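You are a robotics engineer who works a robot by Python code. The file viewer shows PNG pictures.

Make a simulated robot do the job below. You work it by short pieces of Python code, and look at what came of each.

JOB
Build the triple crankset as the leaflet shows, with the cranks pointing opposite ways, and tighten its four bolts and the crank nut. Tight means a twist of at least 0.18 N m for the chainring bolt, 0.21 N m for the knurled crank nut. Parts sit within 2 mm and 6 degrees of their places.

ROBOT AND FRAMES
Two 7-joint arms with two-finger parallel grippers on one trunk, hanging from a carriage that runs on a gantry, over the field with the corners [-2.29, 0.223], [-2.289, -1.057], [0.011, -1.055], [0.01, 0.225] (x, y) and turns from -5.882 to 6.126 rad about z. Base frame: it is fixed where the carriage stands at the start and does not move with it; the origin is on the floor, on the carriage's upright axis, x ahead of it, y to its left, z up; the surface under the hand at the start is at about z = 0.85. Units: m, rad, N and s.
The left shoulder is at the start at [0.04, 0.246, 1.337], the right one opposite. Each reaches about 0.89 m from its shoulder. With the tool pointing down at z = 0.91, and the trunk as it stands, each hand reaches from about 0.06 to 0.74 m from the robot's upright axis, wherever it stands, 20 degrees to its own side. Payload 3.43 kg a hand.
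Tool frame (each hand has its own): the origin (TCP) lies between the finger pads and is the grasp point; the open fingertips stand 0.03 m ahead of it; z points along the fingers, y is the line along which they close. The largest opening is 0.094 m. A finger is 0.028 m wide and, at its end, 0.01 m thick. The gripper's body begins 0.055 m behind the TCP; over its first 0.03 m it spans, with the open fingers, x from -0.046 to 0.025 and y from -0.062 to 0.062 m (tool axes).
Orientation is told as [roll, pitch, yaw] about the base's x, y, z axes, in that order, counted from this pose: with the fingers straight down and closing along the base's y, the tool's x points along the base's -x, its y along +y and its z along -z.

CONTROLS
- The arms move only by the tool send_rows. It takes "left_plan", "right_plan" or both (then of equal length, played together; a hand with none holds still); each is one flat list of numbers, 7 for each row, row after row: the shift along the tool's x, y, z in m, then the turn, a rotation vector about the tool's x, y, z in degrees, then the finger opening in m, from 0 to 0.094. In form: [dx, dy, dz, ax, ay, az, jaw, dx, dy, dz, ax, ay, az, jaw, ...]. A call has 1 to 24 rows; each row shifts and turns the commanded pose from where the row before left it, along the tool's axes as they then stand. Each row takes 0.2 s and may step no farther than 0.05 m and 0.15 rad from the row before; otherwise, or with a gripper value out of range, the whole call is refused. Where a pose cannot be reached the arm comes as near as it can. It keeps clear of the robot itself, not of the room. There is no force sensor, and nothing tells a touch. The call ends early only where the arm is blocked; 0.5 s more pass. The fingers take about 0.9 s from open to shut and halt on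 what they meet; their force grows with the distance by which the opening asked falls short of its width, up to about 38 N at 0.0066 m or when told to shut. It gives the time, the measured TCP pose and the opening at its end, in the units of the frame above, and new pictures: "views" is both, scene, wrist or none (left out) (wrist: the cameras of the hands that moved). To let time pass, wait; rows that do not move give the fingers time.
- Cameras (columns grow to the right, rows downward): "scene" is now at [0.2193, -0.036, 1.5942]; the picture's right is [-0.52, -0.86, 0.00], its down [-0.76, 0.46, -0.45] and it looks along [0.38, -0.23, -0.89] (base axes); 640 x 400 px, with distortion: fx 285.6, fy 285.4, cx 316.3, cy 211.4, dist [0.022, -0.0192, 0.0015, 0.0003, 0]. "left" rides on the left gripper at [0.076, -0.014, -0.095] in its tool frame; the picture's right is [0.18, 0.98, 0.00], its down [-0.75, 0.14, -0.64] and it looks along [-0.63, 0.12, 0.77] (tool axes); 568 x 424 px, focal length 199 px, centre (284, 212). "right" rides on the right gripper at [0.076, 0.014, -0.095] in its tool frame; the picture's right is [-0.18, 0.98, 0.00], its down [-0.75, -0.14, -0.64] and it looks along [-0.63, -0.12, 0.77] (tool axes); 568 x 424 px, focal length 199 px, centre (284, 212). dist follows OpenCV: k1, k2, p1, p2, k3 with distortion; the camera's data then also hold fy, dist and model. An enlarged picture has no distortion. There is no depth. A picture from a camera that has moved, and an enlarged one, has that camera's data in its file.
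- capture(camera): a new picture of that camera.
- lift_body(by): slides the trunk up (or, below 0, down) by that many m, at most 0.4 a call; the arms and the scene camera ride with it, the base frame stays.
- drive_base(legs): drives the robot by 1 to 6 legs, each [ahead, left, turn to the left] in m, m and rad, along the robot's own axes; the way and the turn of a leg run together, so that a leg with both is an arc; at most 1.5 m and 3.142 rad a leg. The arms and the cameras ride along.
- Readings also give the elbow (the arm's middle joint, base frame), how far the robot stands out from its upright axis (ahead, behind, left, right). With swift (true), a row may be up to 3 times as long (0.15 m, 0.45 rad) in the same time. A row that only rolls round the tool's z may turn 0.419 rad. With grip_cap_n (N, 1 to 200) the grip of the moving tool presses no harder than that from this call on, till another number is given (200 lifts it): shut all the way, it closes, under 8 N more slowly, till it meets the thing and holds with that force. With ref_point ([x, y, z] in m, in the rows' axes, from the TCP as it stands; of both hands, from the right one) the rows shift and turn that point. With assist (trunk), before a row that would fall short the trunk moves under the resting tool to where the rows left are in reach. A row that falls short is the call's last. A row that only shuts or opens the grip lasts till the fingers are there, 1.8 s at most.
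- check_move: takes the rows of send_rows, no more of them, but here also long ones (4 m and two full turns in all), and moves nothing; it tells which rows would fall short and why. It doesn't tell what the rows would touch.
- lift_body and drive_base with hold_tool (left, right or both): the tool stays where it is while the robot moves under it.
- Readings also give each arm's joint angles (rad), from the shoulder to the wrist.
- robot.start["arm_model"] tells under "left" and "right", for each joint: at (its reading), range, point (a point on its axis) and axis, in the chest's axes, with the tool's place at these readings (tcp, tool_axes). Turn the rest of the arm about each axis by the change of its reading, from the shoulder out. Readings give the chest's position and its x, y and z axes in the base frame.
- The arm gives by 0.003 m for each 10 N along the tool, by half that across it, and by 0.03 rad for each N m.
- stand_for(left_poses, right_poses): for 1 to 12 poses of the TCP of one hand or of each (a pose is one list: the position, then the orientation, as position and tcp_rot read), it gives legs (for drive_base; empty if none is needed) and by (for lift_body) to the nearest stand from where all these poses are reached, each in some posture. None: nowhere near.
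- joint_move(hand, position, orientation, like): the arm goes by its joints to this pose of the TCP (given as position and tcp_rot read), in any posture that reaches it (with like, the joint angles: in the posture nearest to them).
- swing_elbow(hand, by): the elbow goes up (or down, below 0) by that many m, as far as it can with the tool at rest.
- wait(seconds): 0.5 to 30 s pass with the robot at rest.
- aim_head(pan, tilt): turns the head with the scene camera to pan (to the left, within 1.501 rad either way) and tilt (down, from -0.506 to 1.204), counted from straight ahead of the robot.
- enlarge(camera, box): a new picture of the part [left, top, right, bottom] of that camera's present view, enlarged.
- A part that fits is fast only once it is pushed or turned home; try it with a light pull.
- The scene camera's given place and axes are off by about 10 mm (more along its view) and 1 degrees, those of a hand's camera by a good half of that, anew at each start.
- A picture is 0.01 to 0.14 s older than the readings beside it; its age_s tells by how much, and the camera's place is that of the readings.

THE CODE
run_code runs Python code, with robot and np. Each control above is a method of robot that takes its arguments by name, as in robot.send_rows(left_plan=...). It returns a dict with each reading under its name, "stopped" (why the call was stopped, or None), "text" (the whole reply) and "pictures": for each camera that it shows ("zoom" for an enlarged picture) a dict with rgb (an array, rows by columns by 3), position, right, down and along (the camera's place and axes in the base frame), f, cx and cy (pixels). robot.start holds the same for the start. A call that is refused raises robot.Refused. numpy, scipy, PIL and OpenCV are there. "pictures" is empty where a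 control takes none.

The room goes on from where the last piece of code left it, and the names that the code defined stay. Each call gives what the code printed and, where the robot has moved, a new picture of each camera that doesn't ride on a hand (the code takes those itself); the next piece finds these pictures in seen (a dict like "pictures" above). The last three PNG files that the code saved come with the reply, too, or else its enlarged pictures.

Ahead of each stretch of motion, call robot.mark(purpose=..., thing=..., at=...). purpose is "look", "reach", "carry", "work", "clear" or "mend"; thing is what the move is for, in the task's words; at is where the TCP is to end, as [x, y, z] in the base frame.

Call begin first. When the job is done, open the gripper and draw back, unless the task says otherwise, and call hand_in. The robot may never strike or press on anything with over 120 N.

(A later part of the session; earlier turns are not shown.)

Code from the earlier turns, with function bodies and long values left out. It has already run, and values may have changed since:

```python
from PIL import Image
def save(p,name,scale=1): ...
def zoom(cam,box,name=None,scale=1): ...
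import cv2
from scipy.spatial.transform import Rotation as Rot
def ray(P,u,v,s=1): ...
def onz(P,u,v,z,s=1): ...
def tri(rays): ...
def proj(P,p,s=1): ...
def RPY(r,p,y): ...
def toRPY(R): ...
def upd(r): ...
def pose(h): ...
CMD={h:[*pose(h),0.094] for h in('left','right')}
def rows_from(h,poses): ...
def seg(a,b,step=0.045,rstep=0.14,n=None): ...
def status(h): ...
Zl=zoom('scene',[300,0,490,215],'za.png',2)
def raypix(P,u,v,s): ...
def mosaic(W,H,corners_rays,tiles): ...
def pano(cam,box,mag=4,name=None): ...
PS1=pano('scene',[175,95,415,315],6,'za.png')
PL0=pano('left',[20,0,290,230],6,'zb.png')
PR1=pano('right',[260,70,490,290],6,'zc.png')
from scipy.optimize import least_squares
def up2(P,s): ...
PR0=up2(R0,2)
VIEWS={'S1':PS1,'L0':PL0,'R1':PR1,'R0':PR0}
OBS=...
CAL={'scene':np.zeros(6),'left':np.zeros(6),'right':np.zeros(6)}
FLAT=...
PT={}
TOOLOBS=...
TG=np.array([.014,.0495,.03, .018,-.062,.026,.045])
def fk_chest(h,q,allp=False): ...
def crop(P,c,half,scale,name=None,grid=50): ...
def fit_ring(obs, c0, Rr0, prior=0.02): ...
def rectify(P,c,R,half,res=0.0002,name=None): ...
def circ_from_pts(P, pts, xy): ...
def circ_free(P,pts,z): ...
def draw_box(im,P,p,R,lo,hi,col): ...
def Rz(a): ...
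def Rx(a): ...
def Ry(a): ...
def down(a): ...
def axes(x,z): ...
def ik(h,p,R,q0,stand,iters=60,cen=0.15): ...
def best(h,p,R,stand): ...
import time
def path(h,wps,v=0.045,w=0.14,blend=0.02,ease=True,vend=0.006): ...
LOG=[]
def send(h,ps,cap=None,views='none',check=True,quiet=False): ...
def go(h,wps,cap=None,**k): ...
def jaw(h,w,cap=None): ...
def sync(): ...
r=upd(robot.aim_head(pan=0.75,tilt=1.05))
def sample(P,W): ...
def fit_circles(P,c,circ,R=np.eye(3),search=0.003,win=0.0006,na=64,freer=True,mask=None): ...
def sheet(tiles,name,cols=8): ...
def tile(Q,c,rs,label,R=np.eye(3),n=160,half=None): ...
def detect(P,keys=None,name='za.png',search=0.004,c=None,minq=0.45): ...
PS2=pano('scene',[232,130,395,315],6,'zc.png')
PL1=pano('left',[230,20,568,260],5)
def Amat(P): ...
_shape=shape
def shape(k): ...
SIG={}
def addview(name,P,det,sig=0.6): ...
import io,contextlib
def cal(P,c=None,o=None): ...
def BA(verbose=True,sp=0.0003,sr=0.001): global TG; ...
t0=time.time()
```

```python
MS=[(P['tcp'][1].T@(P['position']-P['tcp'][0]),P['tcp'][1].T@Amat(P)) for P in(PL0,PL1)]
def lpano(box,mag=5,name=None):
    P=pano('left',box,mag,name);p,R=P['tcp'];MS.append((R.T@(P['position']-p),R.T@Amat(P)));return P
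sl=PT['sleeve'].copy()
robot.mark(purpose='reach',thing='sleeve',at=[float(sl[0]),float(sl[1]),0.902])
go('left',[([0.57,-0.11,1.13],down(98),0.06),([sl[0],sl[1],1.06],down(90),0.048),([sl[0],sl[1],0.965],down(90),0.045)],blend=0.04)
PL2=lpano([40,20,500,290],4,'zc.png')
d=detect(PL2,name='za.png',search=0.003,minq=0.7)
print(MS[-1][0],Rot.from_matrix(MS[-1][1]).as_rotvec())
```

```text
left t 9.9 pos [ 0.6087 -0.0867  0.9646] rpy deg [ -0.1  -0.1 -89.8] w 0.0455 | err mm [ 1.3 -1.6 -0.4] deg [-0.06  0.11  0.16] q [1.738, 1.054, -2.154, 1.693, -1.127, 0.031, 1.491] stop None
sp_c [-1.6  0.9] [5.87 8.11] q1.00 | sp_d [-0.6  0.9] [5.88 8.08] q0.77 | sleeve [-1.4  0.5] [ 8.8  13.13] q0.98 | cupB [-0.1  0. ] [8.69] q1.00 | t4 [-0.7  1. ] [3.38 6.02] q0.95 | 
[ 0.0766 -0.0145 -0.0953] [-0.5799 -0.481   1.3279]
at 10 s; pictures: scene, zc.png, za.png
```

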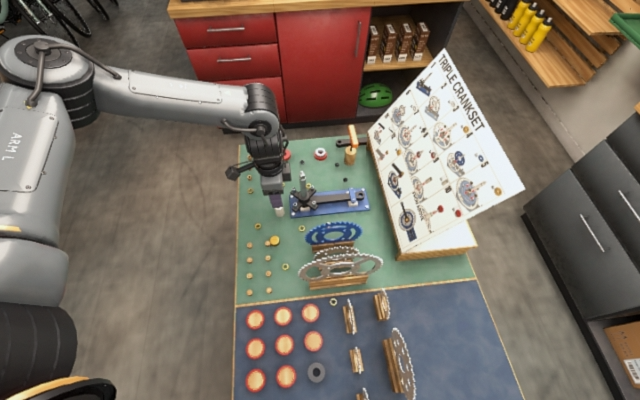

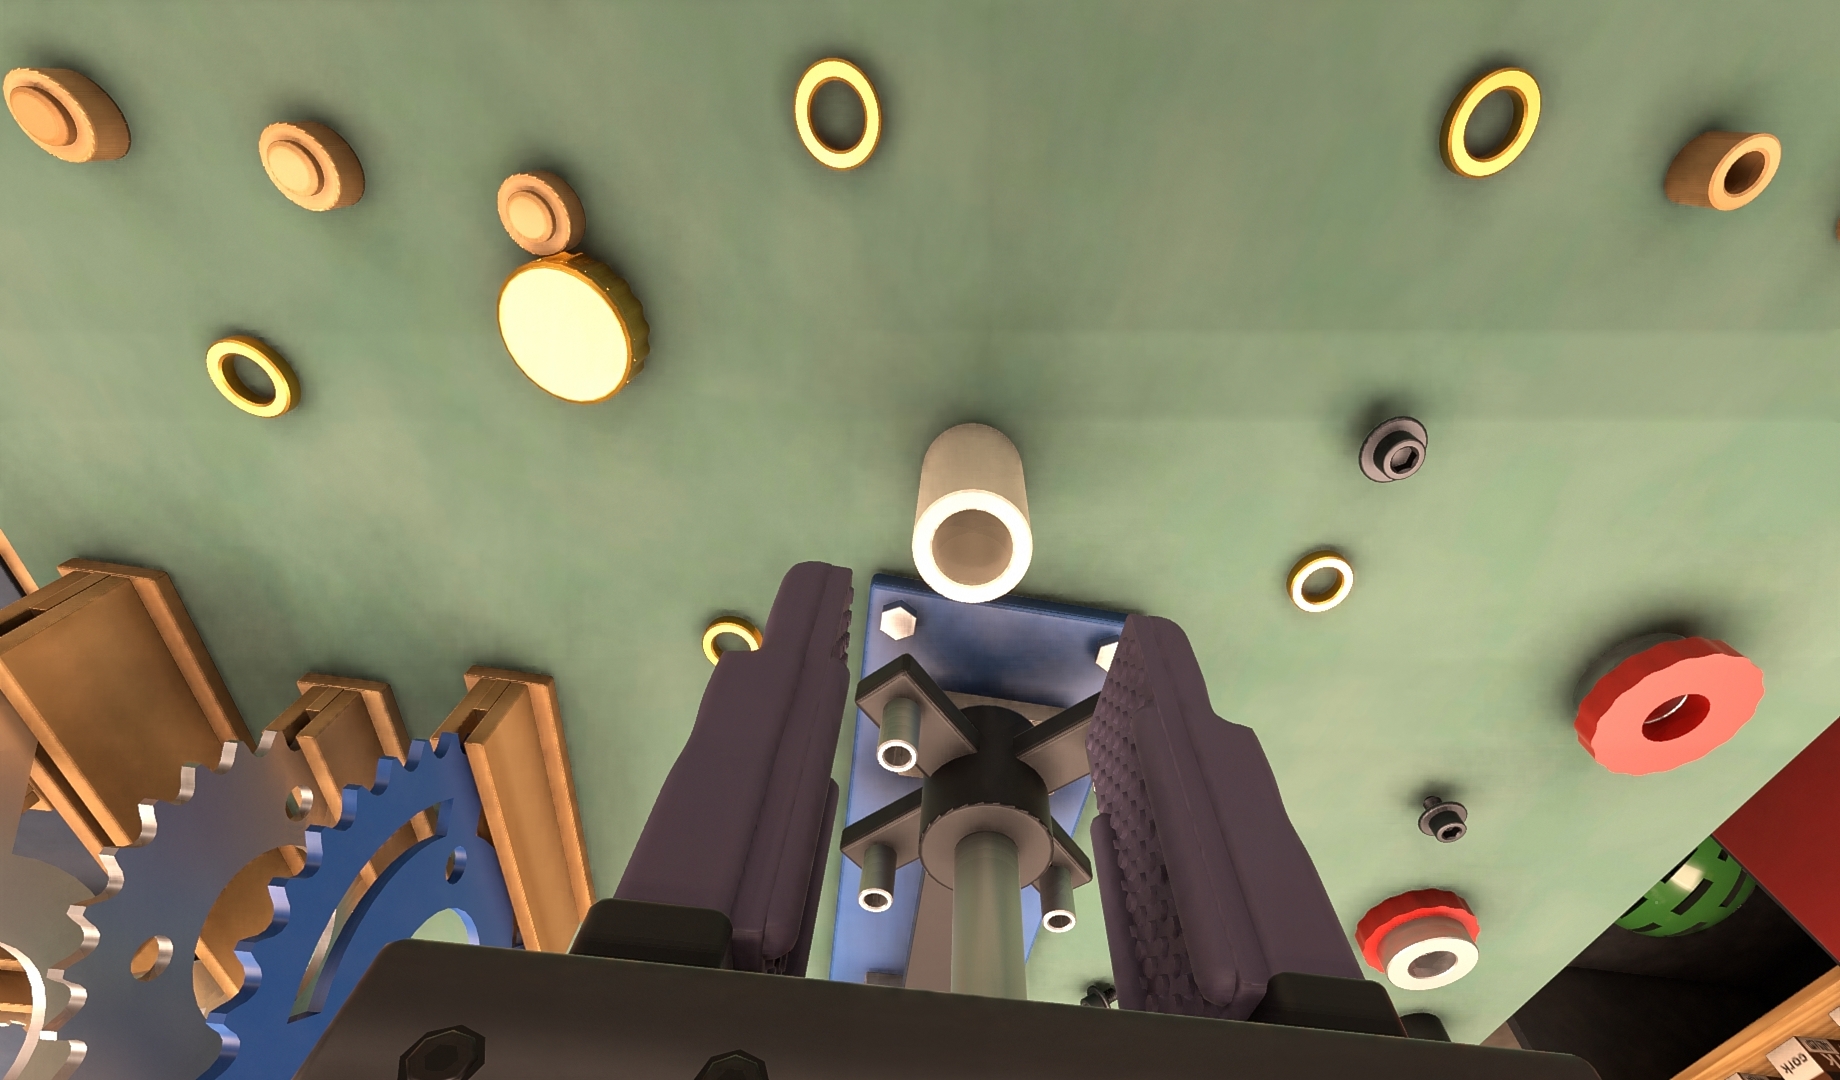

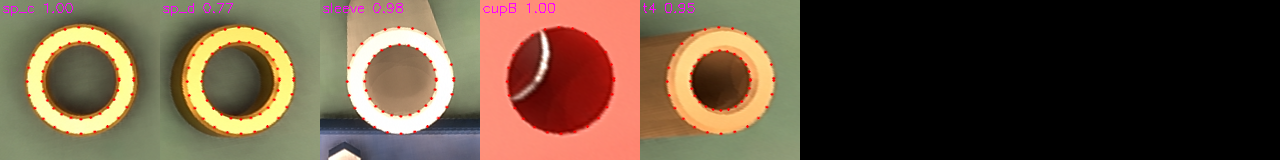

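```python
import inspect
def fit_circles(P,c,circ,R=np.eye(3),search=0.003,win=0.0006,na=64,freer=True,mask=None):
    c=np.array(c,float);th=np.linspace(0,2*np.pi,na,endpoint=False);U=np.cos(th)[:,None]*R[:,0]+np.sin(th)[:,None]*R[:,1]
    pix=np.linalg.norm(c-P['position'])/P['f'];d=max(pix*0.9,0.00012)
    def resp(G,s): return s*G.mean(-1) if s else np.linalg.norm(G,axis=-1)/1.73
    if search:
        g=np.arange(-search,search+1e-9,max(0.0002,search/15));X,Y=np.meshgrid(g,g);C=c+X.reshape(-1,1)*R[:,0]+Y.reshape(-1,1)*R[:,1];sc=0
        dd=max(d,0.0004)
        for r_,s in circ:
            v=resp(sample(P,C[:,None]+(r_+dd)*U)-sample(P,C[:,None]+(r_-dd)*U),s);sc=sc+(np.sign(v)*np.sqrt(np.abs(v))).mean(1)
        c=C[np.argmax(sc)]
    rs=np.array([r_ for r_,s in circ]);r0=rs.copy()
    for it in range(4):
        A=[];b=[];w=[]
        for i,(r_,s) in enumerate(circ):
            t=np.linspace(-win,win,25);W=c+(rs[i]+t)[None,:,None]*U[:,None]
            v=resp(sample(P,W+d*U[:,None])-sample(P,W-d*U[:,None]),s);k=v.argmax(1)
            for a in range(na):
                if 0<k[a]<24 and v[a,k[a]]>8 and (mask is None or mask(W[a,k[a]])):
                    y0,y1,y2=v[a,k[a]-1:k[a]+2];o=t[k[a]]+0.5*(y0-y2)/(y0-2*y1+y2-1e-9)*(t[1]-t[0])
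                    row=np.zeros(2+len(circ));row[:2]=np.cos(th[a]),np.sin(th[a]);row[2+i]=1;A.append(row);b.append(o);w.append(min(y1,60)/60)
        if len(A)<8: return c,rs,9,0
        A=np.array(A);b=np.array(b);w=np.array(w);ww=w.copy();pr=np.zeros((len(circ),A.shape[1]));pr[:,2:]=np.eye(len(circ))*(1 if freer else 100)
        for _ in range(6):
            x=np.linalg.lstsq(np.vstack([A*ww[:,None],pr]),np.r_[b*ww,pr[:,2:]@(r0-rs)],rcond=None)[0];e=b-A@x;ww=w/np.sqrt(1+(e/max(0.3*d,0.0001))**2)
        c=c+x[0]*R[:,0]+x[1]*R[:,1];rs=rs+x[2:]
    return c,rs,float(np.sqrt(np.average(e**2,weights=ww))),float((np.abs(e)<max(0.6*d,0.0002)).sum()/na/len(circ))
d=detect(PL2,name='za.png',search=0.003,minq=0.7)
addview('L2',PL2,d,0.8);BA(['sleeve','sp_a','sp_b','sp_e','sp_h','post1','post2','post3','post4','spin'])
```

```text
sp_c [-1.6  0.9] [5.87 8.11] q1.00 | sp_d [-0.6  0.9] [5.89 8.08] q0.78 | sp_f [-2.2  0.7] [5.44 8.49] q0.71 | post3 [-1.6 -0.4] [3.12 5.07] q0.76 | post4 [-1.2 -0.6] [3.07 5.04] q0.70 | sleeve [-1.4  0.5] [ 8.8  13.14] q0.98 | cupB [-0.1  0. ] [8.69] q1.00 | t4 [-0.7  1. ] [3.38 6.02] q0.96 | sp_h [-1.   0.2] [5.48 8.46] q0.70 | 
scene [ 0.017  -0.0018 -0.0009 -0.0039 -0.0025 -0.0012] sd [0.0011 0.0013 0.0016 0.0019 0.0018 0.0018]
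left [-0.0014 -0.0021  0.0022 -0.0079  0.0001  0.0078] sd [0.0002 0.0007 0.0013 0.0014 0.0011 0.001 ]
right [-0.0024 -0.0044  0.0088 -0.0139  0.0012 -0.007 ] sd [0.0002 0.0007 0.0013 0.0015 0.0012 0.0013]
TG [ 0.0137  0.0481  0.0297  0.0249 -0.0654  0.0215  0.0392] toolrms 1.3
S1 41 rms 0.46 off mm,mrad [-0.2 -0.2 -0.1 -0.1  0.1  0. ]
L0 34 rms 0.52 off mm,mrad [-0.3  0.  -0.   0.4  0.3 -0.2]
R1 25 rms 0.64 off mm,mrad [-0.  -0.   0.1 -0.  -0.8 -0.4]
R0 15 rms 0.66 off mm,mrad [ 0.   0.2  0.3  3.4 -0.3  0.1]
S2 25 rms 0.13 off mm,mrad [0.1 0.2 0.1 0.2 0.  0. ]
L1 15 rms 0.1 off mm,mrad [ 0.   0.1 -0.1  0.8  0.7  0. ]
L2 9 rms 0.25 off mm,mrad [ 0.3 -0.5 -0.3 -0.5  0.4  0.5]
sleeve [ 0.6063 -0.0846  0.895 ] [0.5 0.4 1.4] | sp_a [ 0.5456 -0.1455  0.856 ] [0.5 0.4 1.5] | sp_b [ 0.5479 -0.2232  0.856 ] [0.5 0.5 1.5] | sp_e [ 0.6922 -0.1801  0.856 ] [0.6 0.5 1.5] | sp_h [ 0.7067 -0.0958  0.856 ] [0.6 0.5 1.5] | post1 [ 0.6504 -0.1335  0.9091] [0.6 0.4 1.5] | post2 [ 0.5968 -0.1336  0.9091] [0.5 0.4 1.5] | post3 [ 0.5968 -0.1872  0.9091] [0.5 0.4 1.5] | post4 [ 0.6504 -0.1872  0.9091] [0.5 0.4 1.5] | spin [ 0.6237 -0.1603  1.0213] [0.5 0.4 1.5] |
at 10 s; pictures: za.png
```

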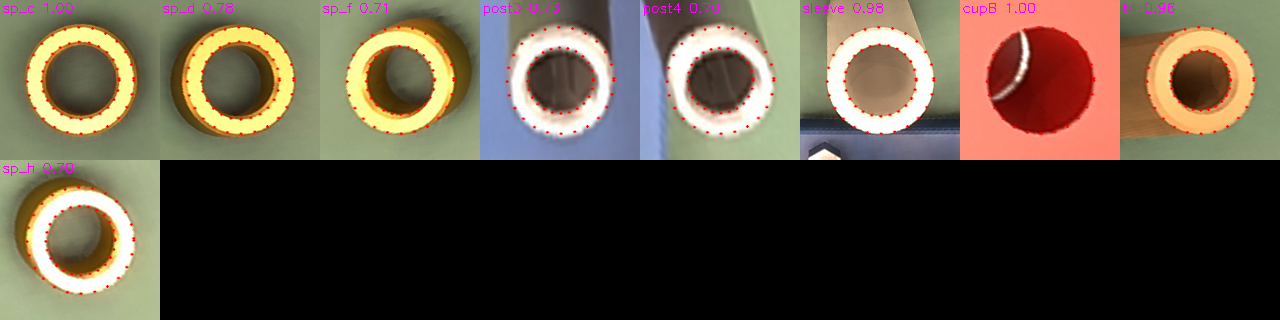

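```python
def mount():
    return np.mean([m[0] for m in MS],0),Rot.from_matrix(np.array([m[1] for m in MS])).mean().as_matrix()
def tcp_from(P):
    t,M=mount();R=Amat(P)@M.T;return P['position']-R@t,R
def resync(h='left'):
    P=robot.capture(camera=h)['pictures'][h];p,R=pose(h);MS.append((R.T@(P['position']-p),R.T@Amat(P)))
    p2,R2=tcp_from(P);c=CMD[h]
    print('  cam-tcp',p2,'vs cmd mm',((p2-c[0])*1000).round(1),'deg',np.degrees(Rot.from_matrix(R2@c[1].T).as_rotvec()).round(2))
    CMD[h][0],CMD[h][1]=p2,R2
resync()
sl=PT['sleeve'].copy()
go('left',[([sl[0],sl[1],0.902],down(90),0.040)])
PL3=lpano([40,20,500,290],4,'zb.png');d3=detect(PL3,name=None,search=0.002,minq=0.7)
jaw('left',0.0,cap=15)
PL3b=lpano([180,110,320,230],6,'zc.png');resync()
```

```text
cam-tcp [ 0.6084 -0.0861  0.9647] vs cmd mm [ 1.  -1.  -0.3] deg [-0.09  0.05  0.07]
left t 11.9 pos [ 0.6061 -0.0846  0.903 ] rpy deg [  0.1   0.2 -90. ] w 0.0404 | err mm [-0.2  0.   1. ] deg [ 0.23 -0.11  0.05] q [1.559, 1.012, -2.114, 1.609, -1.019, -0.031, 1.461] stop None
sp_c [-0.4  0.9] [5.87 8.06] q1.00 | sp_d [-0.2  0.9] [5.48 8.4 ] q0.73 | sleeve [-0.5  0.8] [ 8.79 12.98] q0.79 | pb1 [-0.5  0.9] [4.78] q0.73 | sp_h [0.2 0.4] [5.81 8.08] q0.95 | 
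left t 13.1 pos [ 0.606  -0.0847  0.903 ] rpy deg [ -0.2   0.2 -89.8] w 0.0251 | err mm [-0.3 -0.1  1. ] deg [0.23 0.17 0.16] q [1.557, 1.011, -2.114, 1.604, -1.021, -0.021, 1.457] stop None
  cam-tcp [ 0.6051 -0.0853  0.9023] vs cmd mm [-1.2 -0.7  0.3] deg [0.15 0.22 0.1 ]
at 13 s; pictures: scene, zb.png, zc.png
```

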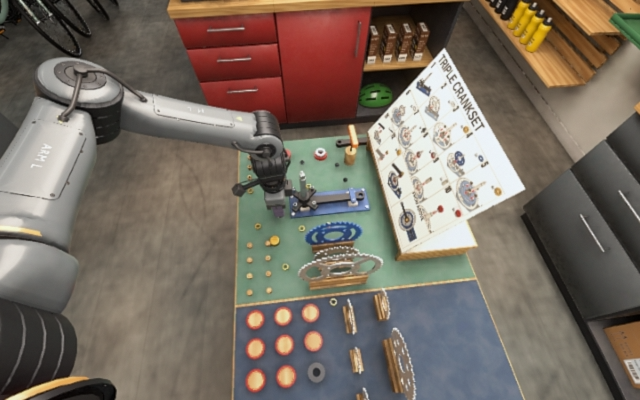

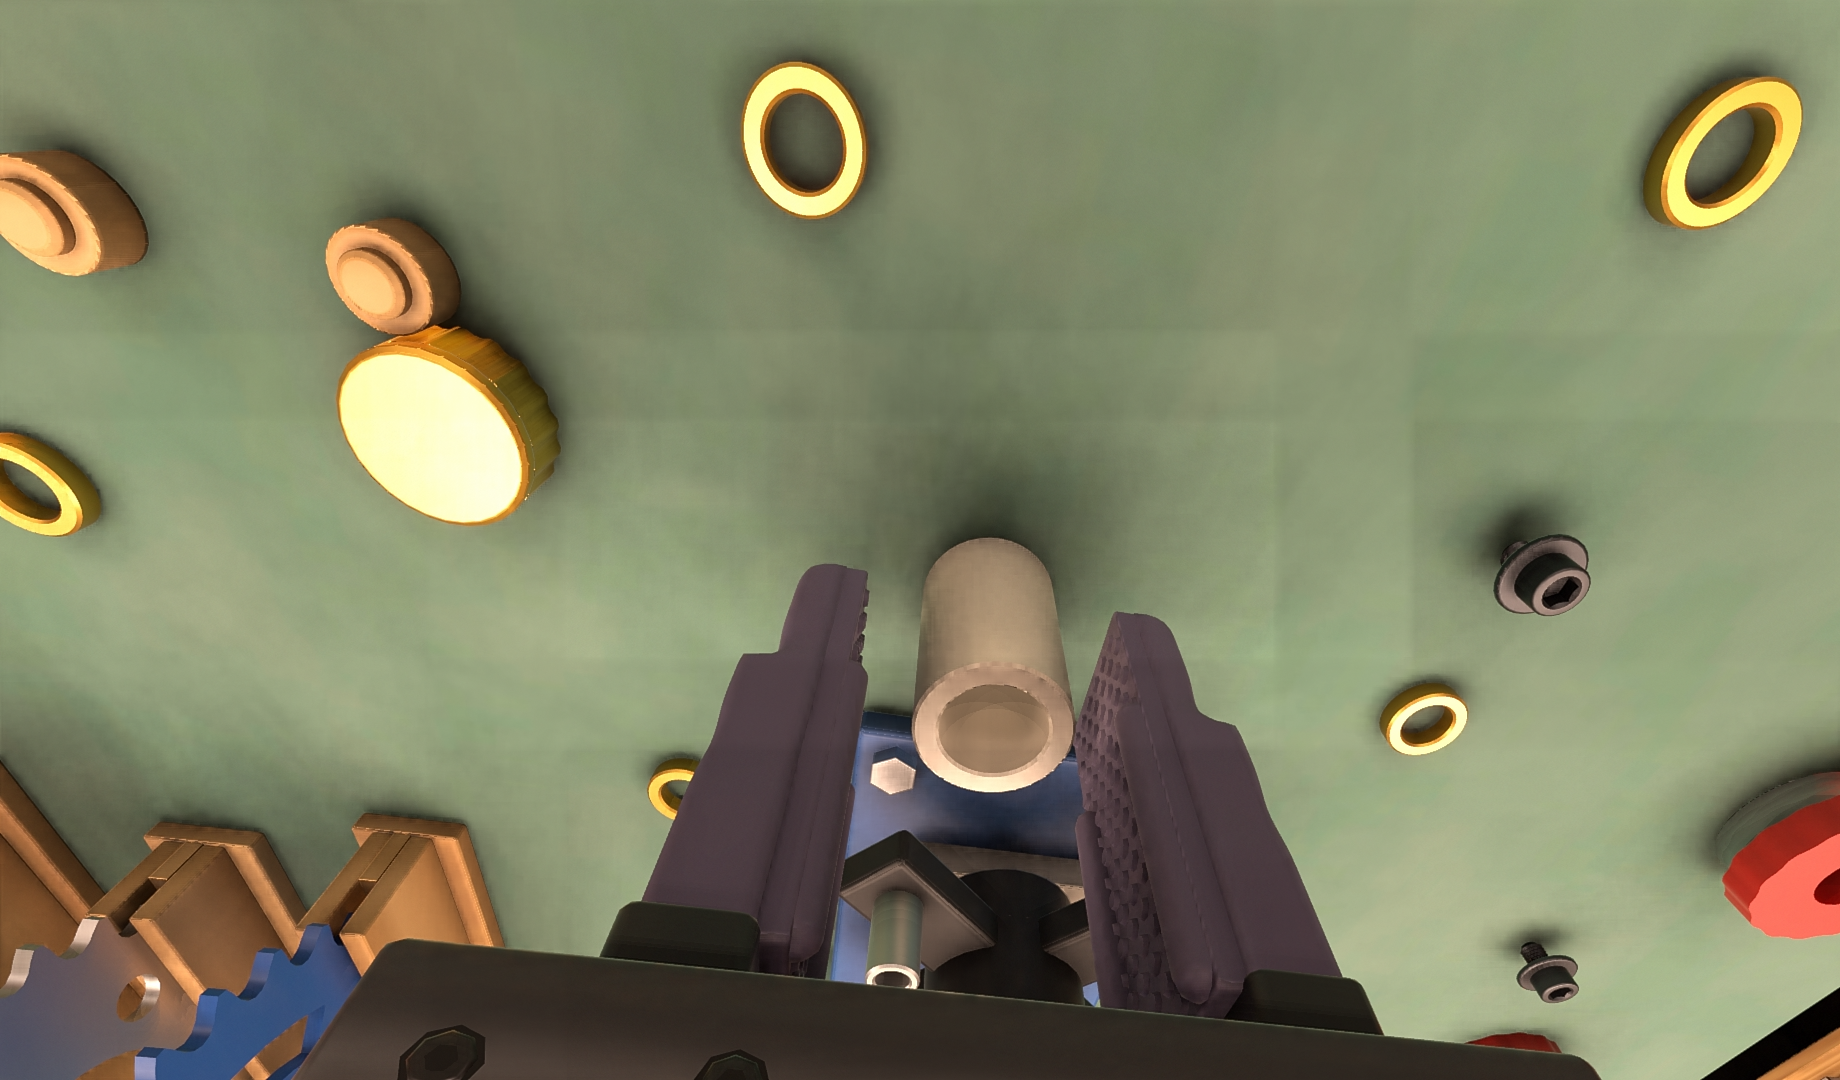

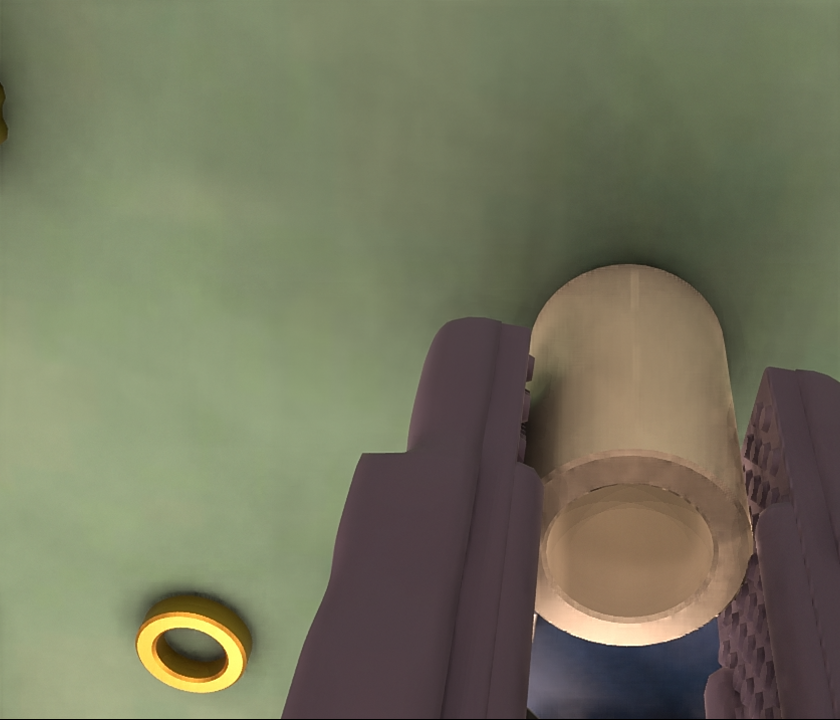

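```python
SLV=np.array([0.812,-0.042])
robot.mark(purpose='carry',thing='sleeve',at=[*SLV.tolist(),0.902])
p0=CMD['left'][0].copy()
go('left',[([p0[0],p0[1],0.95],down(90),0),([0.70,-0.05,0.955],down(90),0),([*SLV,0.95],down(90),0),([*SLV,p0[2]+0.0005],down(90),0)],blend=0.02,vend=0.004)
PL4=lpano([20,20,480,290],4,'zb.png');d4=detect(PL4,name='za.png',search=0.002,minq=0.7)
P=robot.capture(camera='left')['pictures']['left'];print(tcp_from(P)[0]);print(mount()[0],np.std([m[0] for m in MS],0))
```

```text
left t 15.8 pos [ 0.8117 -0.0423  0.9035] rpy deg [  0.1  -0.1 -90.2] w 0.0251 | err mm [-0.3 -0.3  0.7] deg [-0.11 -0.11 -0.18] q [1.37, 0.642, -2.299, 0.405, -0.976, 0.667, 0.904] stop None
sp_d [-1.4 -0.2] [5.87 8.07] q0.88 | cupB [-0.6 -0.3] [8.63] q0.98 | t1 [-0.2  0.1] [3.35 5.95] q0.88 | t2 [-0.2  0.1] [3.35 5.99] q1.00 | t3 [-0.2  0.1] [3.35 5.98] q0.73 | t4 [-0.3  0.1] [3.35 6.  ] q0.99 | 
[ 0.8116 -0.0425  0.9043]
[ 0.0757 -0.0149 -0.095 ] [0.0007 0.0008 0.0007]
at 16 s; pictures: scene, zb.png, za.png
```

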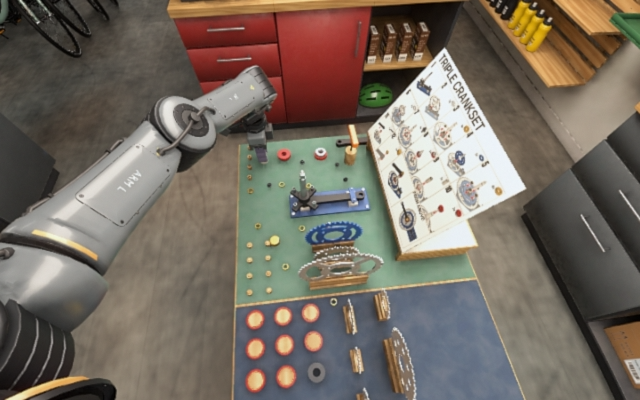

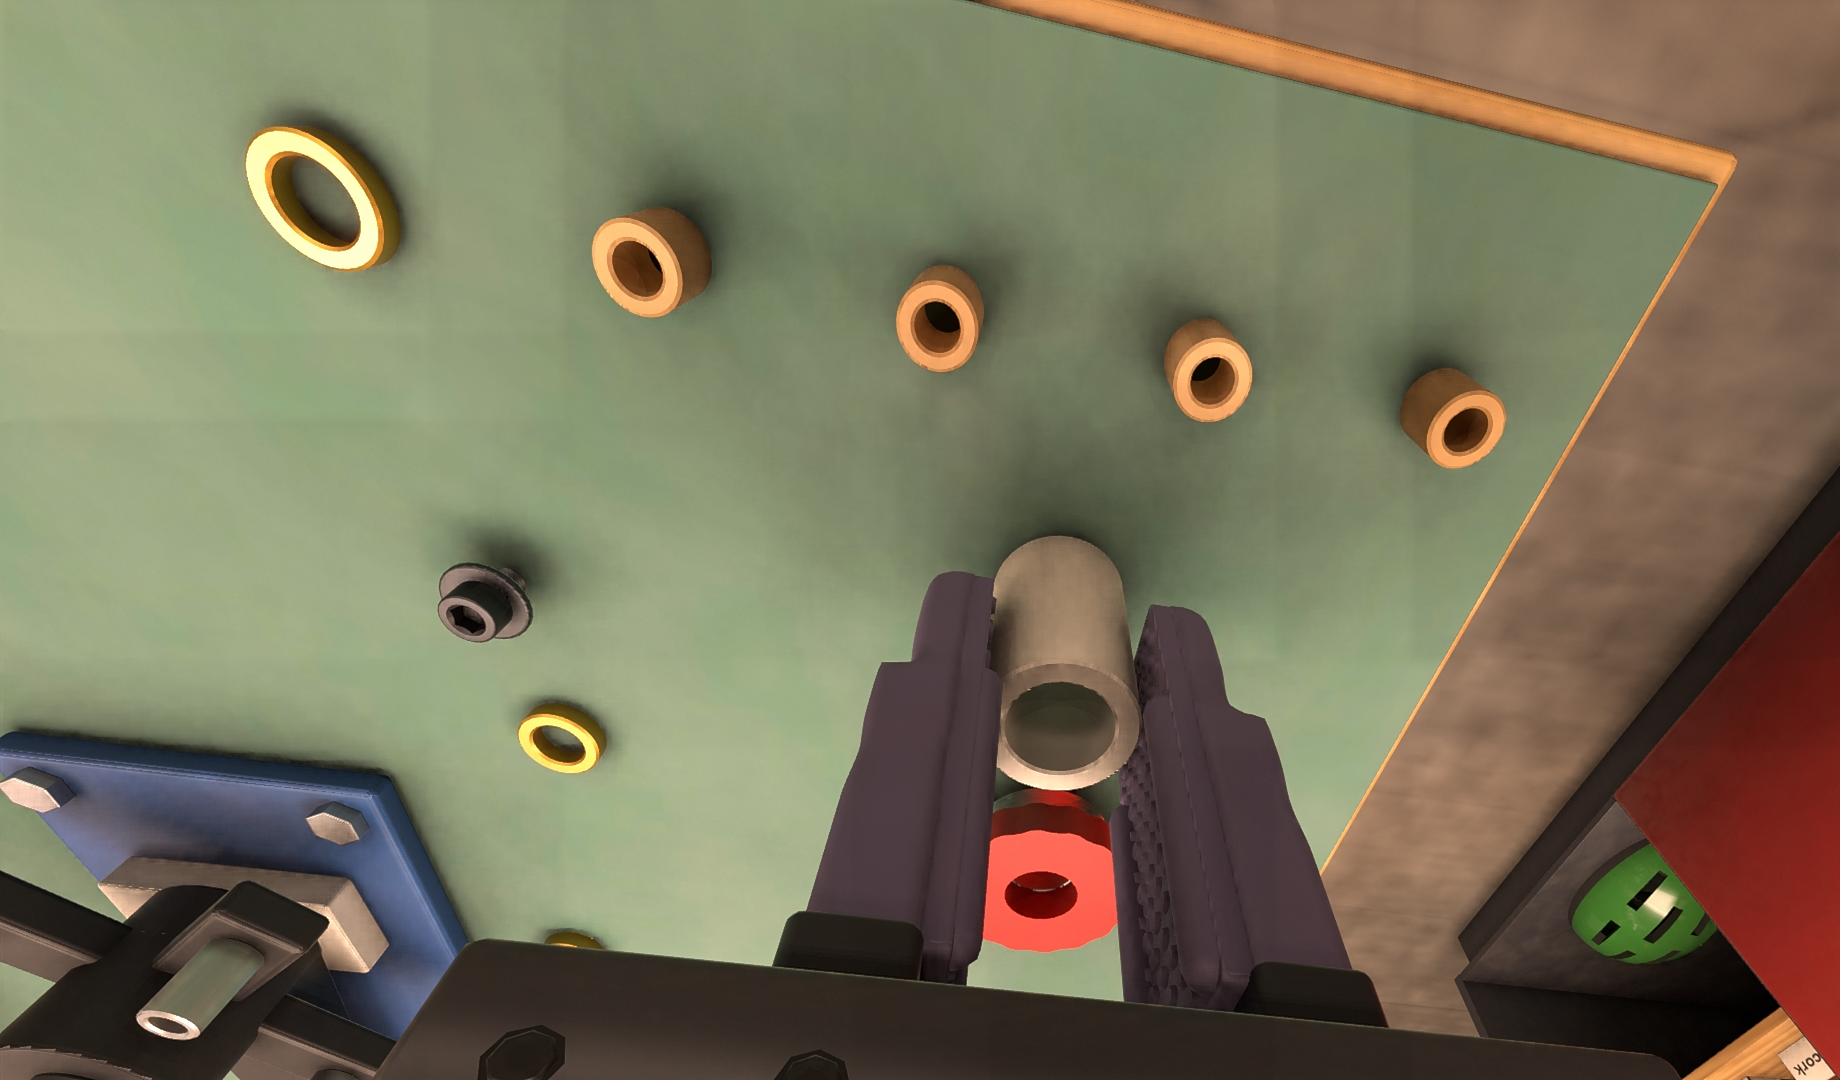

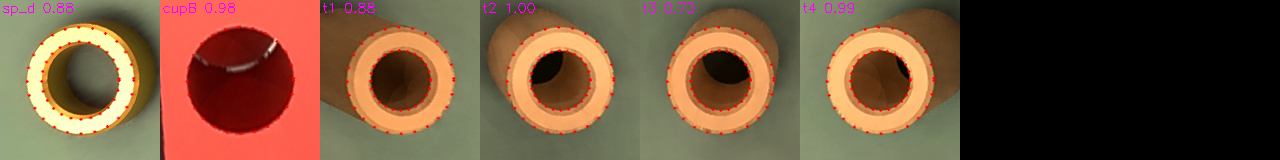

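```python
def nominal(h):
    s=-1 if h=='left' else 1;a=np.radians(10.6);c40,s40=np.cos(np.radians(40)),np.sin(np.radians(40))
    rad=np.array([np.cos(a),s*np.sin(a),0]);al=-rad*s40+np.array([0,0,c40]);rt=np.array([-s*np.sin(a),np.cos(a),0])
    return np.array([.076,s*.0142,-.095]),np.stack([rt,np.cross(al,rt),al],1)
print(np.degrees(Rot.from_matrix(mount()[1].T@nominal('left')[1]).as_rotvec()))
def mount(h='left'): return nominal(h)
def tcp_from(P):
    t,M=nominal(P.get('cam','left'));R=Amat(P)@M.T;return P['position']-R@t,R
def toolcam(P,c=None):
    t,M=nominal(P['cam']);Q={k:P[k] for k in('rgb','f','cx','cy','cam')};Q['position']=t;Q['right'],Q['down'],Q['along']=M.T
    return cal(Q,c)
TOOLOBS=[(*o,0.094) for o in TOOLOBS if len(o)==5]+[(PL2,'f',1,1,(1128,615),.045),(PL2,'f',1,-1,(852,569),.045),(PL3,'f',1,1,(1115,612),.040),(PL3,'f',1,-1,(867,571),.040),
 (PL3b,'f',1,1,(767,367),.0251),(PL3b,'f',1,-1,(529,326),.0251)]
def BA(verbose=True,sp=0.0005,sr=0.0013,show=None):
    global TG
    names=[k for k in OBS if len(OBS[k])>1];cams=['scene','left','right'];vs=list(VIEWS);ni={k:i for i,k in enumerate(names)}
    x0=np.concatenate([CAL[c] for c in cams]+[TG]+[VIEWS[v].get('off',np.zeros(6)) for v in vs]+[PT[k] for k in names]);nv=25+6*len(vs)
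    D={v:[(ni[k],OBS[k][v],SIG.get((k,v),2.0 if v!='R0' else 1.2)) for k in names if v in OBS[k]] for v in vs}
    D={v:(np.array([a[0] for a in d]),np.array([a[1] for a in d]),np.array([a[2] for a in d])[:,None]) for v,d in D.items()}
    def res(x):
        C={c:x[6*i:6*i+6] for i,c in enumerate(cams)};g=x[18:25];X=x[nv:].reshape(-1,3);r=[];Qs={}
        for P,k,sx,sy,uv,w in TOOLOBS:
            if id(P) not in Qs: Qs[id(P)]=toolcam(P,C[P['cam']])
            q=[sx*g[0],sy*(g[1]+(w-.094)/2),g[2]] if k=='f' else [g[3],sy*g[5 if k=='s1' else 6],g[4]]
            r.append((proj(Qs[id(P)],q)-uv)/1.5)
        for i,v in enumerate(vs):
            o=x[25+6*i:31+6*i];P=VIEWS[v];ix,uv,sg=D[v]
            r.append(((proj(cal(P,C[P['cam']],o),X[ix])-uv)/sg).ravel());r.append(o/np.repeat([sp,sr] if P['cam']!='scene' else [0.001,0.002],3))
        for gr in FLAT:
            z=X[[ni[k] for k in gr if k in ni],2];r.append((z-z.mean())/0.0002)
        r.append(C['scene']/[.01,.01,.012,.012,.012,.012])
        for c in('left','right'): r.append(C[c]/[.004,.004,.006,.007,.007,.007])
        r.append((g[:3]-[.014,.049,.03])/[.001,.003,.0005])
        sp_=X[[ni['post%d'%i] for i in(1,2,3,4)]].mean(0)
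        r.append([(np.hypot(*(X[ni['hole']]-sp_)[:2])-0.170)/0.00015,(np.linalg.norm(X[ni['t1']]-X[ni['t4']])-0.126)/0.00015])
        return np.concatenate(r)
    s=least_squares(res,x0,loss='soft_l1',x_scale=0.001,max_nfev=15)
    for i,c in enumerate(cams): CAL[c]=s.x[6*i:6*i+6]
    for i,v in enumerate(vs): VIEWS[v]['off']=s.x[25+6*i:31+6*i]
    TG=s.x[18:25];PT.update(dict(zip(names,s.x[nv:].reshape(-1,3))))
    sd=np.sqrt(np.diag(np.linalg.inv(s.jac.T@s.jac)))
    for i,c in enumerate(cams): print(c,CAL[c],'sd',sd[6*i:6*i+6])
    print('TG',TG,'toolrms',np.sqrt(np.mean((s.fun[:2*len(TOOLOBS)]*1.5)**2)).round(1),'scale',s.fun[-2:].round(1))
    for v in vs[-(show or 6):]:
        ix,uv,sg=D[v];e=proj(cal(VIEWS[v]),np.array([PT[names[i]] for i in ix]))-uv
        print(v,len(ix),'rms',np.sqrt((e**2).mean()).round(2),'off mm,mrad',(VIEWS[v]['off']*1000).round(1))
    for k in (names if verbose is True else verbose or []): print(k,PT[k],(sd[nv+3*ni[k]:nv+3*ni[k]+3]*1000).round(1),end=' | ')
    print()
addview('L3',PL3,d3,0.9);addview('L4',PL4,d4,0.9)
def retire(k):
    n=k+'_%d'%len(PT);PT[n]=PT.pop(k)
    if k in OBS: OBS[n]=OBS.pop(k)
    for (a,v) in list(SIG):
        if a==k: SIG[n,v]=SIG.pop((a,v))
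    for g in FLAT:
        if k in g: g[g.index(k)]=n
    GONE.add(n);return n
GONE=set()
_shape2=shape
def shape(k): return None if k in GONE else _shape2(k)
o=retire('sleeve');PT['sleeve']=np.r_[SLV,PT[o][2]];FLAT.append([o,'sleeve'])
robot.mark(purpose='clear',thing='sleeve',at=[*SLV.tolist(),0.95])
c=CMD['left'];send('left',[(c[0]-[0,0,0.0008],c[1],0.0)],quiet=True);jaw('left',0.038)
s=PT['sp_h'];A=75
tg=s[:2]-0.005*down(A)[:2,0]
robot.mark(purpose='reach',thing='spacer',at=[*tg.tolist(),0.882])
go('left',[([*SLV,0.955],down(90),0.038),([*tg,0.95],down(A),0.032),([*tg,0.905],down(A),0.03)],blend=0.02)
PL5=lpano([20,20,540,290],4,'zb.png');d5=detect(PL5,name='za.png',search=0.002,minq=0.7);addview('L5',PL5,d5,0.9)
BA(['sp_a','sp_b','sp_e','sp_h','post1','post2','post3','post4','spin','t1'])
```

```text
[-0.1054  0.0271 -0.0298]
left t 17.0 pos [ 0.8113 -0.0426  0.9031] rpy deg [  0.1  -0.1 -90.2] w 0.038 | err mm [-0.7 -0.6  1.1] deg [-0.11 -0.11 -0.18] q [1.37, 0.644, -2.295, 0.408, -0.976, 0.663, 0.904] stop None
left t 19.5 pos [ 0.7056 -0.0997  0.9048] rpy deg [   0.5   -0.2 -105.1] w 0.0302 | err mm [ 0.2  0.9 -0.2] deg [-0.28 -0.4  -0.08] q [1.527, 0.88, -2.091, 1.164, -1.037, 0.182, 0.944] stop None
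cupB [-0.4  0.4] [8.62] q1.00 | sp_h [-0.1 -0.1] [5.81 8.04] q0.88 | 
scene [ 0.0165 -0.0017 -0.0008 -0.0038 -0.0023 -0.0011] sd [0.0011 0.0012 0.0013 0.0018 0.0017 0.0017]
left [-0.0007 -0.0025  0.0025 -0.0081 -0.0002  0.0076] sd [0.0001 0.0006 0.0009 0.0011 0.001  0.0009]
right [-0.0002 -0.0037  0.0078 -0.0133  0.0003 -0.0068] sd [0.0002 0.0006 0.0009 0.0013 0.0012 0.0011]
TG [ 0.0137  0.0481  0.0294  0.0244 -0.0651  0.0218  0.0397] toolrms 0.7 scale [-0.6 -0.5]
S2 25 rms 0.13 off mm,mrad [ 0.2  0.3  0.   0.1  0.  -0.1]
L1 15 rms 0.18 off mm,mrad [-0.1  0.1  0.2  0.7  0.8 -0.5]
L2 9 rms 0.36 off mm,mrad [-0.2 -0.6  0.  -0.5  0.7  0.4]
L3 5 rms 0.33 off mm,mrad [-0.1 -0.9  0.1 -0.   0.3  0.3]
L4 6 rms 0.21 off mm,mrad [ 0.1 -0.1 -0.1  0.  -0.2  0.2]
L5 2 rms 0.46 off mm,mrad [-0.4  0.   0.4  0.  -0.2 -0.2]
sp_a [ 0.5456 -0.1452  0.8561] [0.3 0.4 1.1] | sp_b [ 0.548  -0.2229  0.8561] [0.3 0.4 1.1] | sp_e [ 0.6922 -0.1798  0.8561] [0.4 0.4 1.1] | sp_h [ 0.7069 -0.0956  0.8561] [0.4 0.4 1.1] | post1 [ 0.6505 -0.1332  0.909 ] [0.3 0.4 1.1] | post2 [ 0.5969 -0.1333  0.909 ] [0.3 0.3 1.1] | post3 [ 0.5969 -0.1869  0.909 ] [0.3 0.3 1.1] | post4 [ 0.6505 -0.1869  0.909 ] [0.3 0.4 1.1] | spin [ 0.6238 -0.16    1.0212] [0.3 0.3 1.1] | t1 [0.8683 0.0046 0.8648] [0.4 0.4 1.1] |
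at 20 s; pictures: scene, za.png
```

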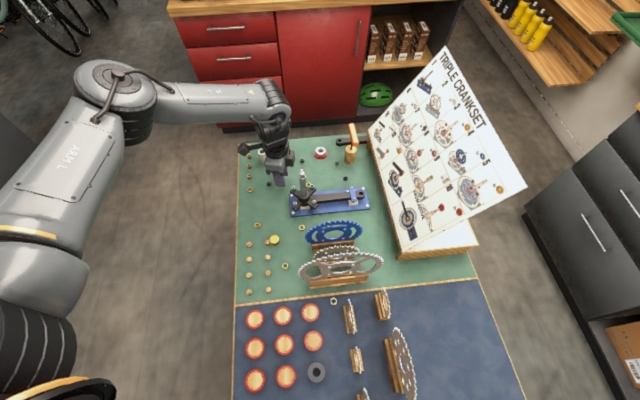

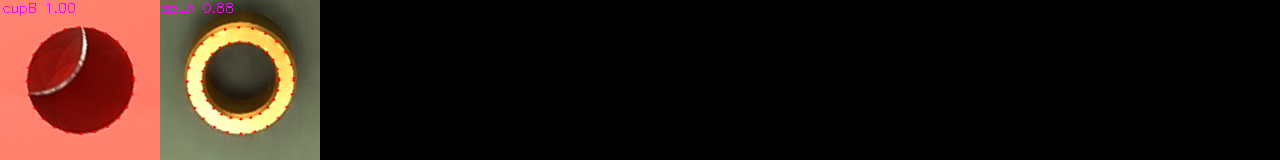

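```python
def overlay(P,circs,center,half,scale,name=None,pts=None):
    """P calibrated. circs: (c,r,color[,R])"""
    Q=crop(P,proj(P,center),half,scale);im=Q['rgb'];Q.pop('flt',None)
    for cc in circs:
        c,r_,col=cc[:3];R=cc[3] if len(cc)>3 else np.eye(3);th=np.linspace(0,2*np.pi,40,endpoint=False)
        for uv in proj(Q,np.array(c)+r_*(np.cos(th)[:,None]*R[:,0]+np.sin(th)[:,None]*R[:,1])):
            cv2.circle(im,tuple(int(x) for x in (uv*16).round()),20,col,-1,cv2.LINE_AA,4)
    if name: Image.fromarray(im).save(name)
    return im
T=[]
for P,k in((PL5,'sp_h'),(PL4,'sp_d'),(PL3,'sp_h')):
    c=PT[k];T.append(overlay(cal(P),[(c,.0081,(255,0,0)),(c-[0,0,.0004],.0085,(255,0,255)),(c-[0,0,.004],.0085,(0,0,255)),(c-[0,0,.005],.0085,(0,255,255))],c,90,3))
for P in(PL5,PL4,PL3):
    c=PT['bolt1'];T.append(overlay(cal(P),[(c,.005,(255,0,0)),(c-[0,0,.006],.008,(0,255,255))],c,90,3))
sheet(T,'za.png',3);print(PT['bolt1'])
save(crop(PL5,(1040,540),(980,540),0.9),'zb.png')
```

```text
[ 0.7036 -0.0574  0.8672]
at 20 s; pictures: za.png, zb.png
```

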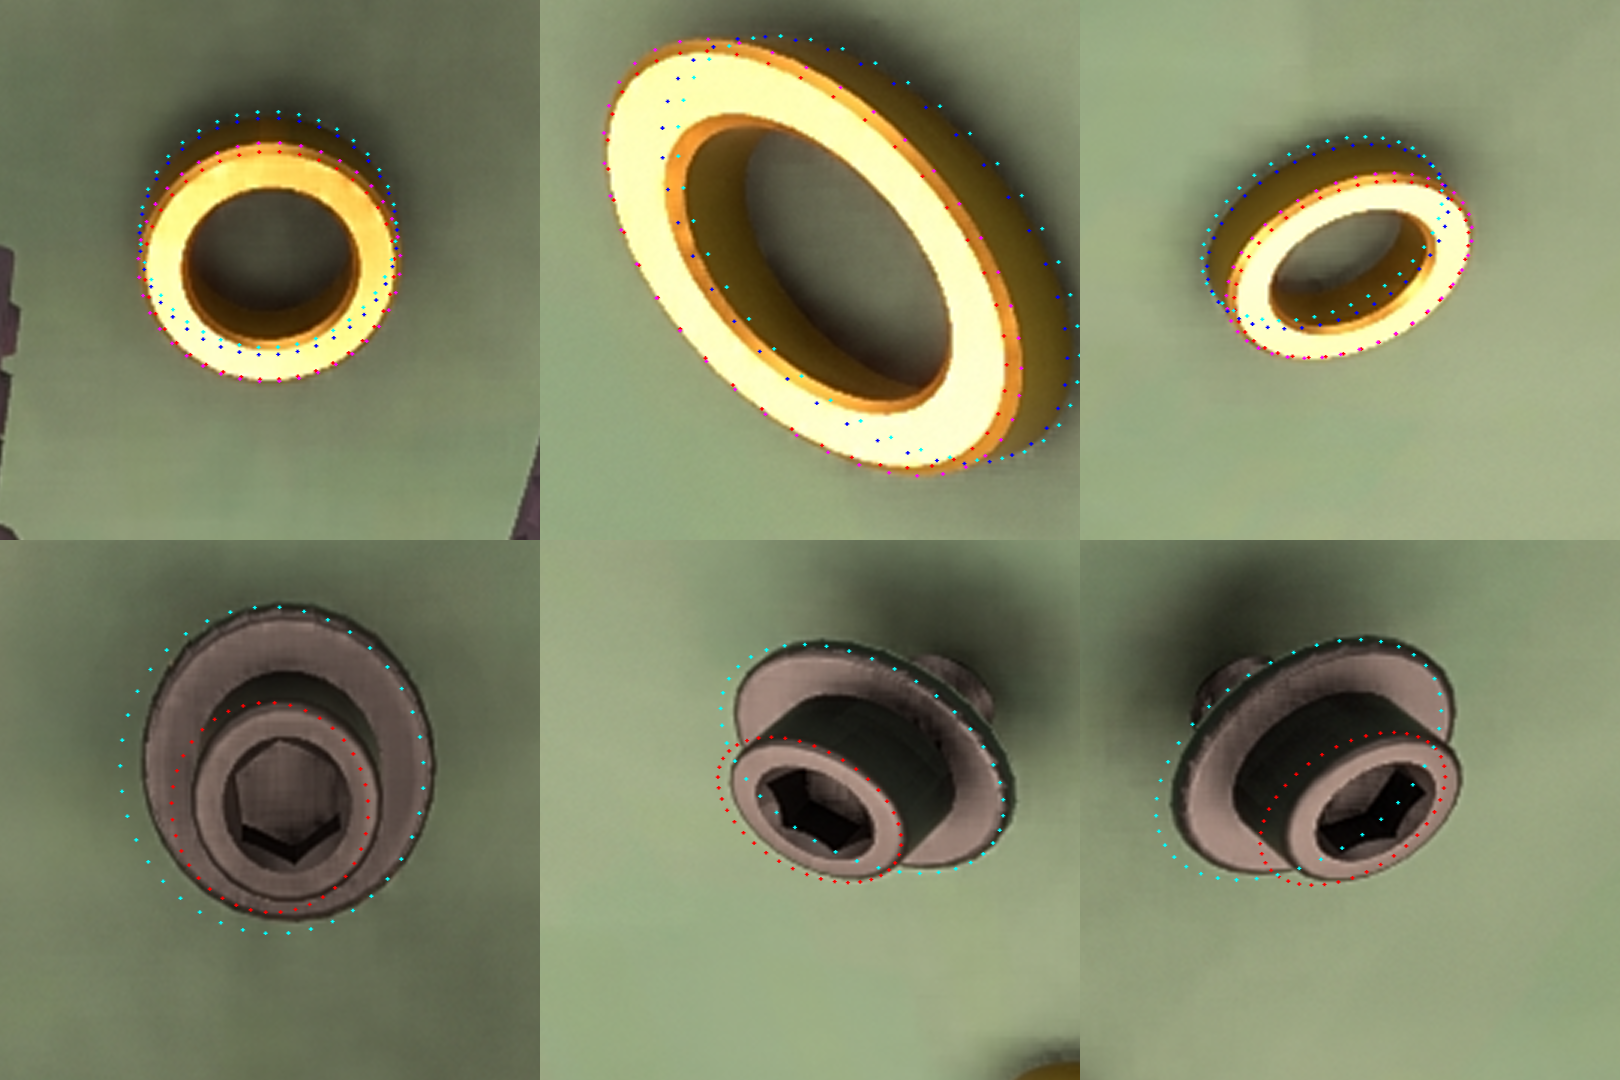

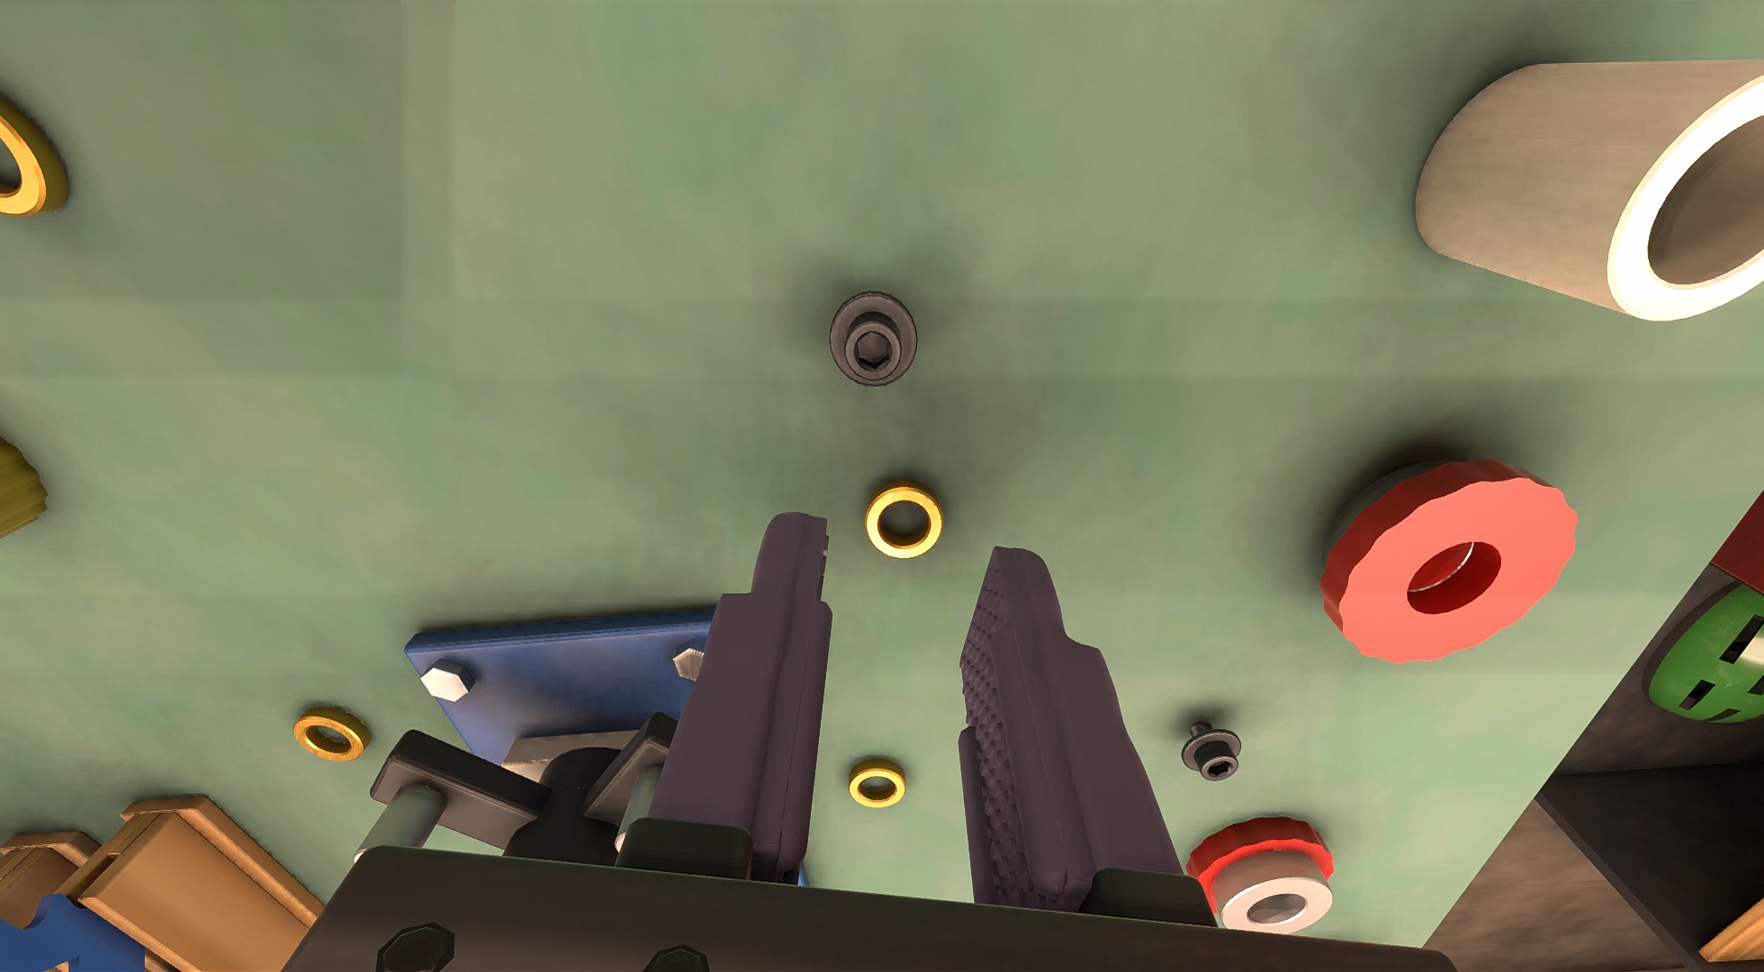

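```python
ZG=0.8818
s=PT['sp_h'];tg=s[:2]-0.005*down(A)[:2,0]
go('left',[([*tg,ZG],down(A),0.028)],vend=0.004)
jaw('left',0.0,cap=13)
def inhand(P,z0,x0=0.005,circ=[(0.00585,1),(0.00807,-1)],name='za.png',zs=None,**k):
    """fit a level circle in the tool frame; the depth follows from its size"""
    Q=toolcam(P);c,rs,e,q=fit_circles(Q,[x0,0,z0],circ,search=0.003,**k)
    sc=np.sum([r for r,s in circ])/rs.sum();c2=Q['position']+(c-Q['position'])*sc
    print('  in hand',c,'radii',(rs*1000).round(2),'q %.2f'%q,'by size',c2)
    if name: Image.fromarray(tile(Q,c,rs,'',n=480,half=max(rs)*2.2)).save(name)
    return c
G=lpano([225,125,331,215],6,'zb.png');inhand(G,0.0257)
```

```text
left t 20.8 pos [ 0.7049 -0.0998  0.8835] rpy deg [   0.3   -0.2 -105.1] w 0.0288 | err mm [-0.7  0.7  1.7] deg [-0.26 -0.29 -0.14] q [1.471, 0.852, -2.087, 1.115, -0.997, 0.185, 0.939] stop None
left t 22.2 pos [ 0.7049 -0.0997  0.8834] rpy deg [   0.3   -0.2 -105.1] w 0.0159 | err mm [-0.7  0.8  1.6] deg [-0.26 -0.29 -0.14] q [1.471, 0.852, -2.087, 1.115, -0.997, 0.185, 0.939] stop None
  in hand [ 0.0057 -0.0003  0.0257] radii [5.82 7.98] q 0.82 by size [ 0.0051 -0.0001  0.0267]
at 22 s; pictures: scene, zb.png, za.png
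```

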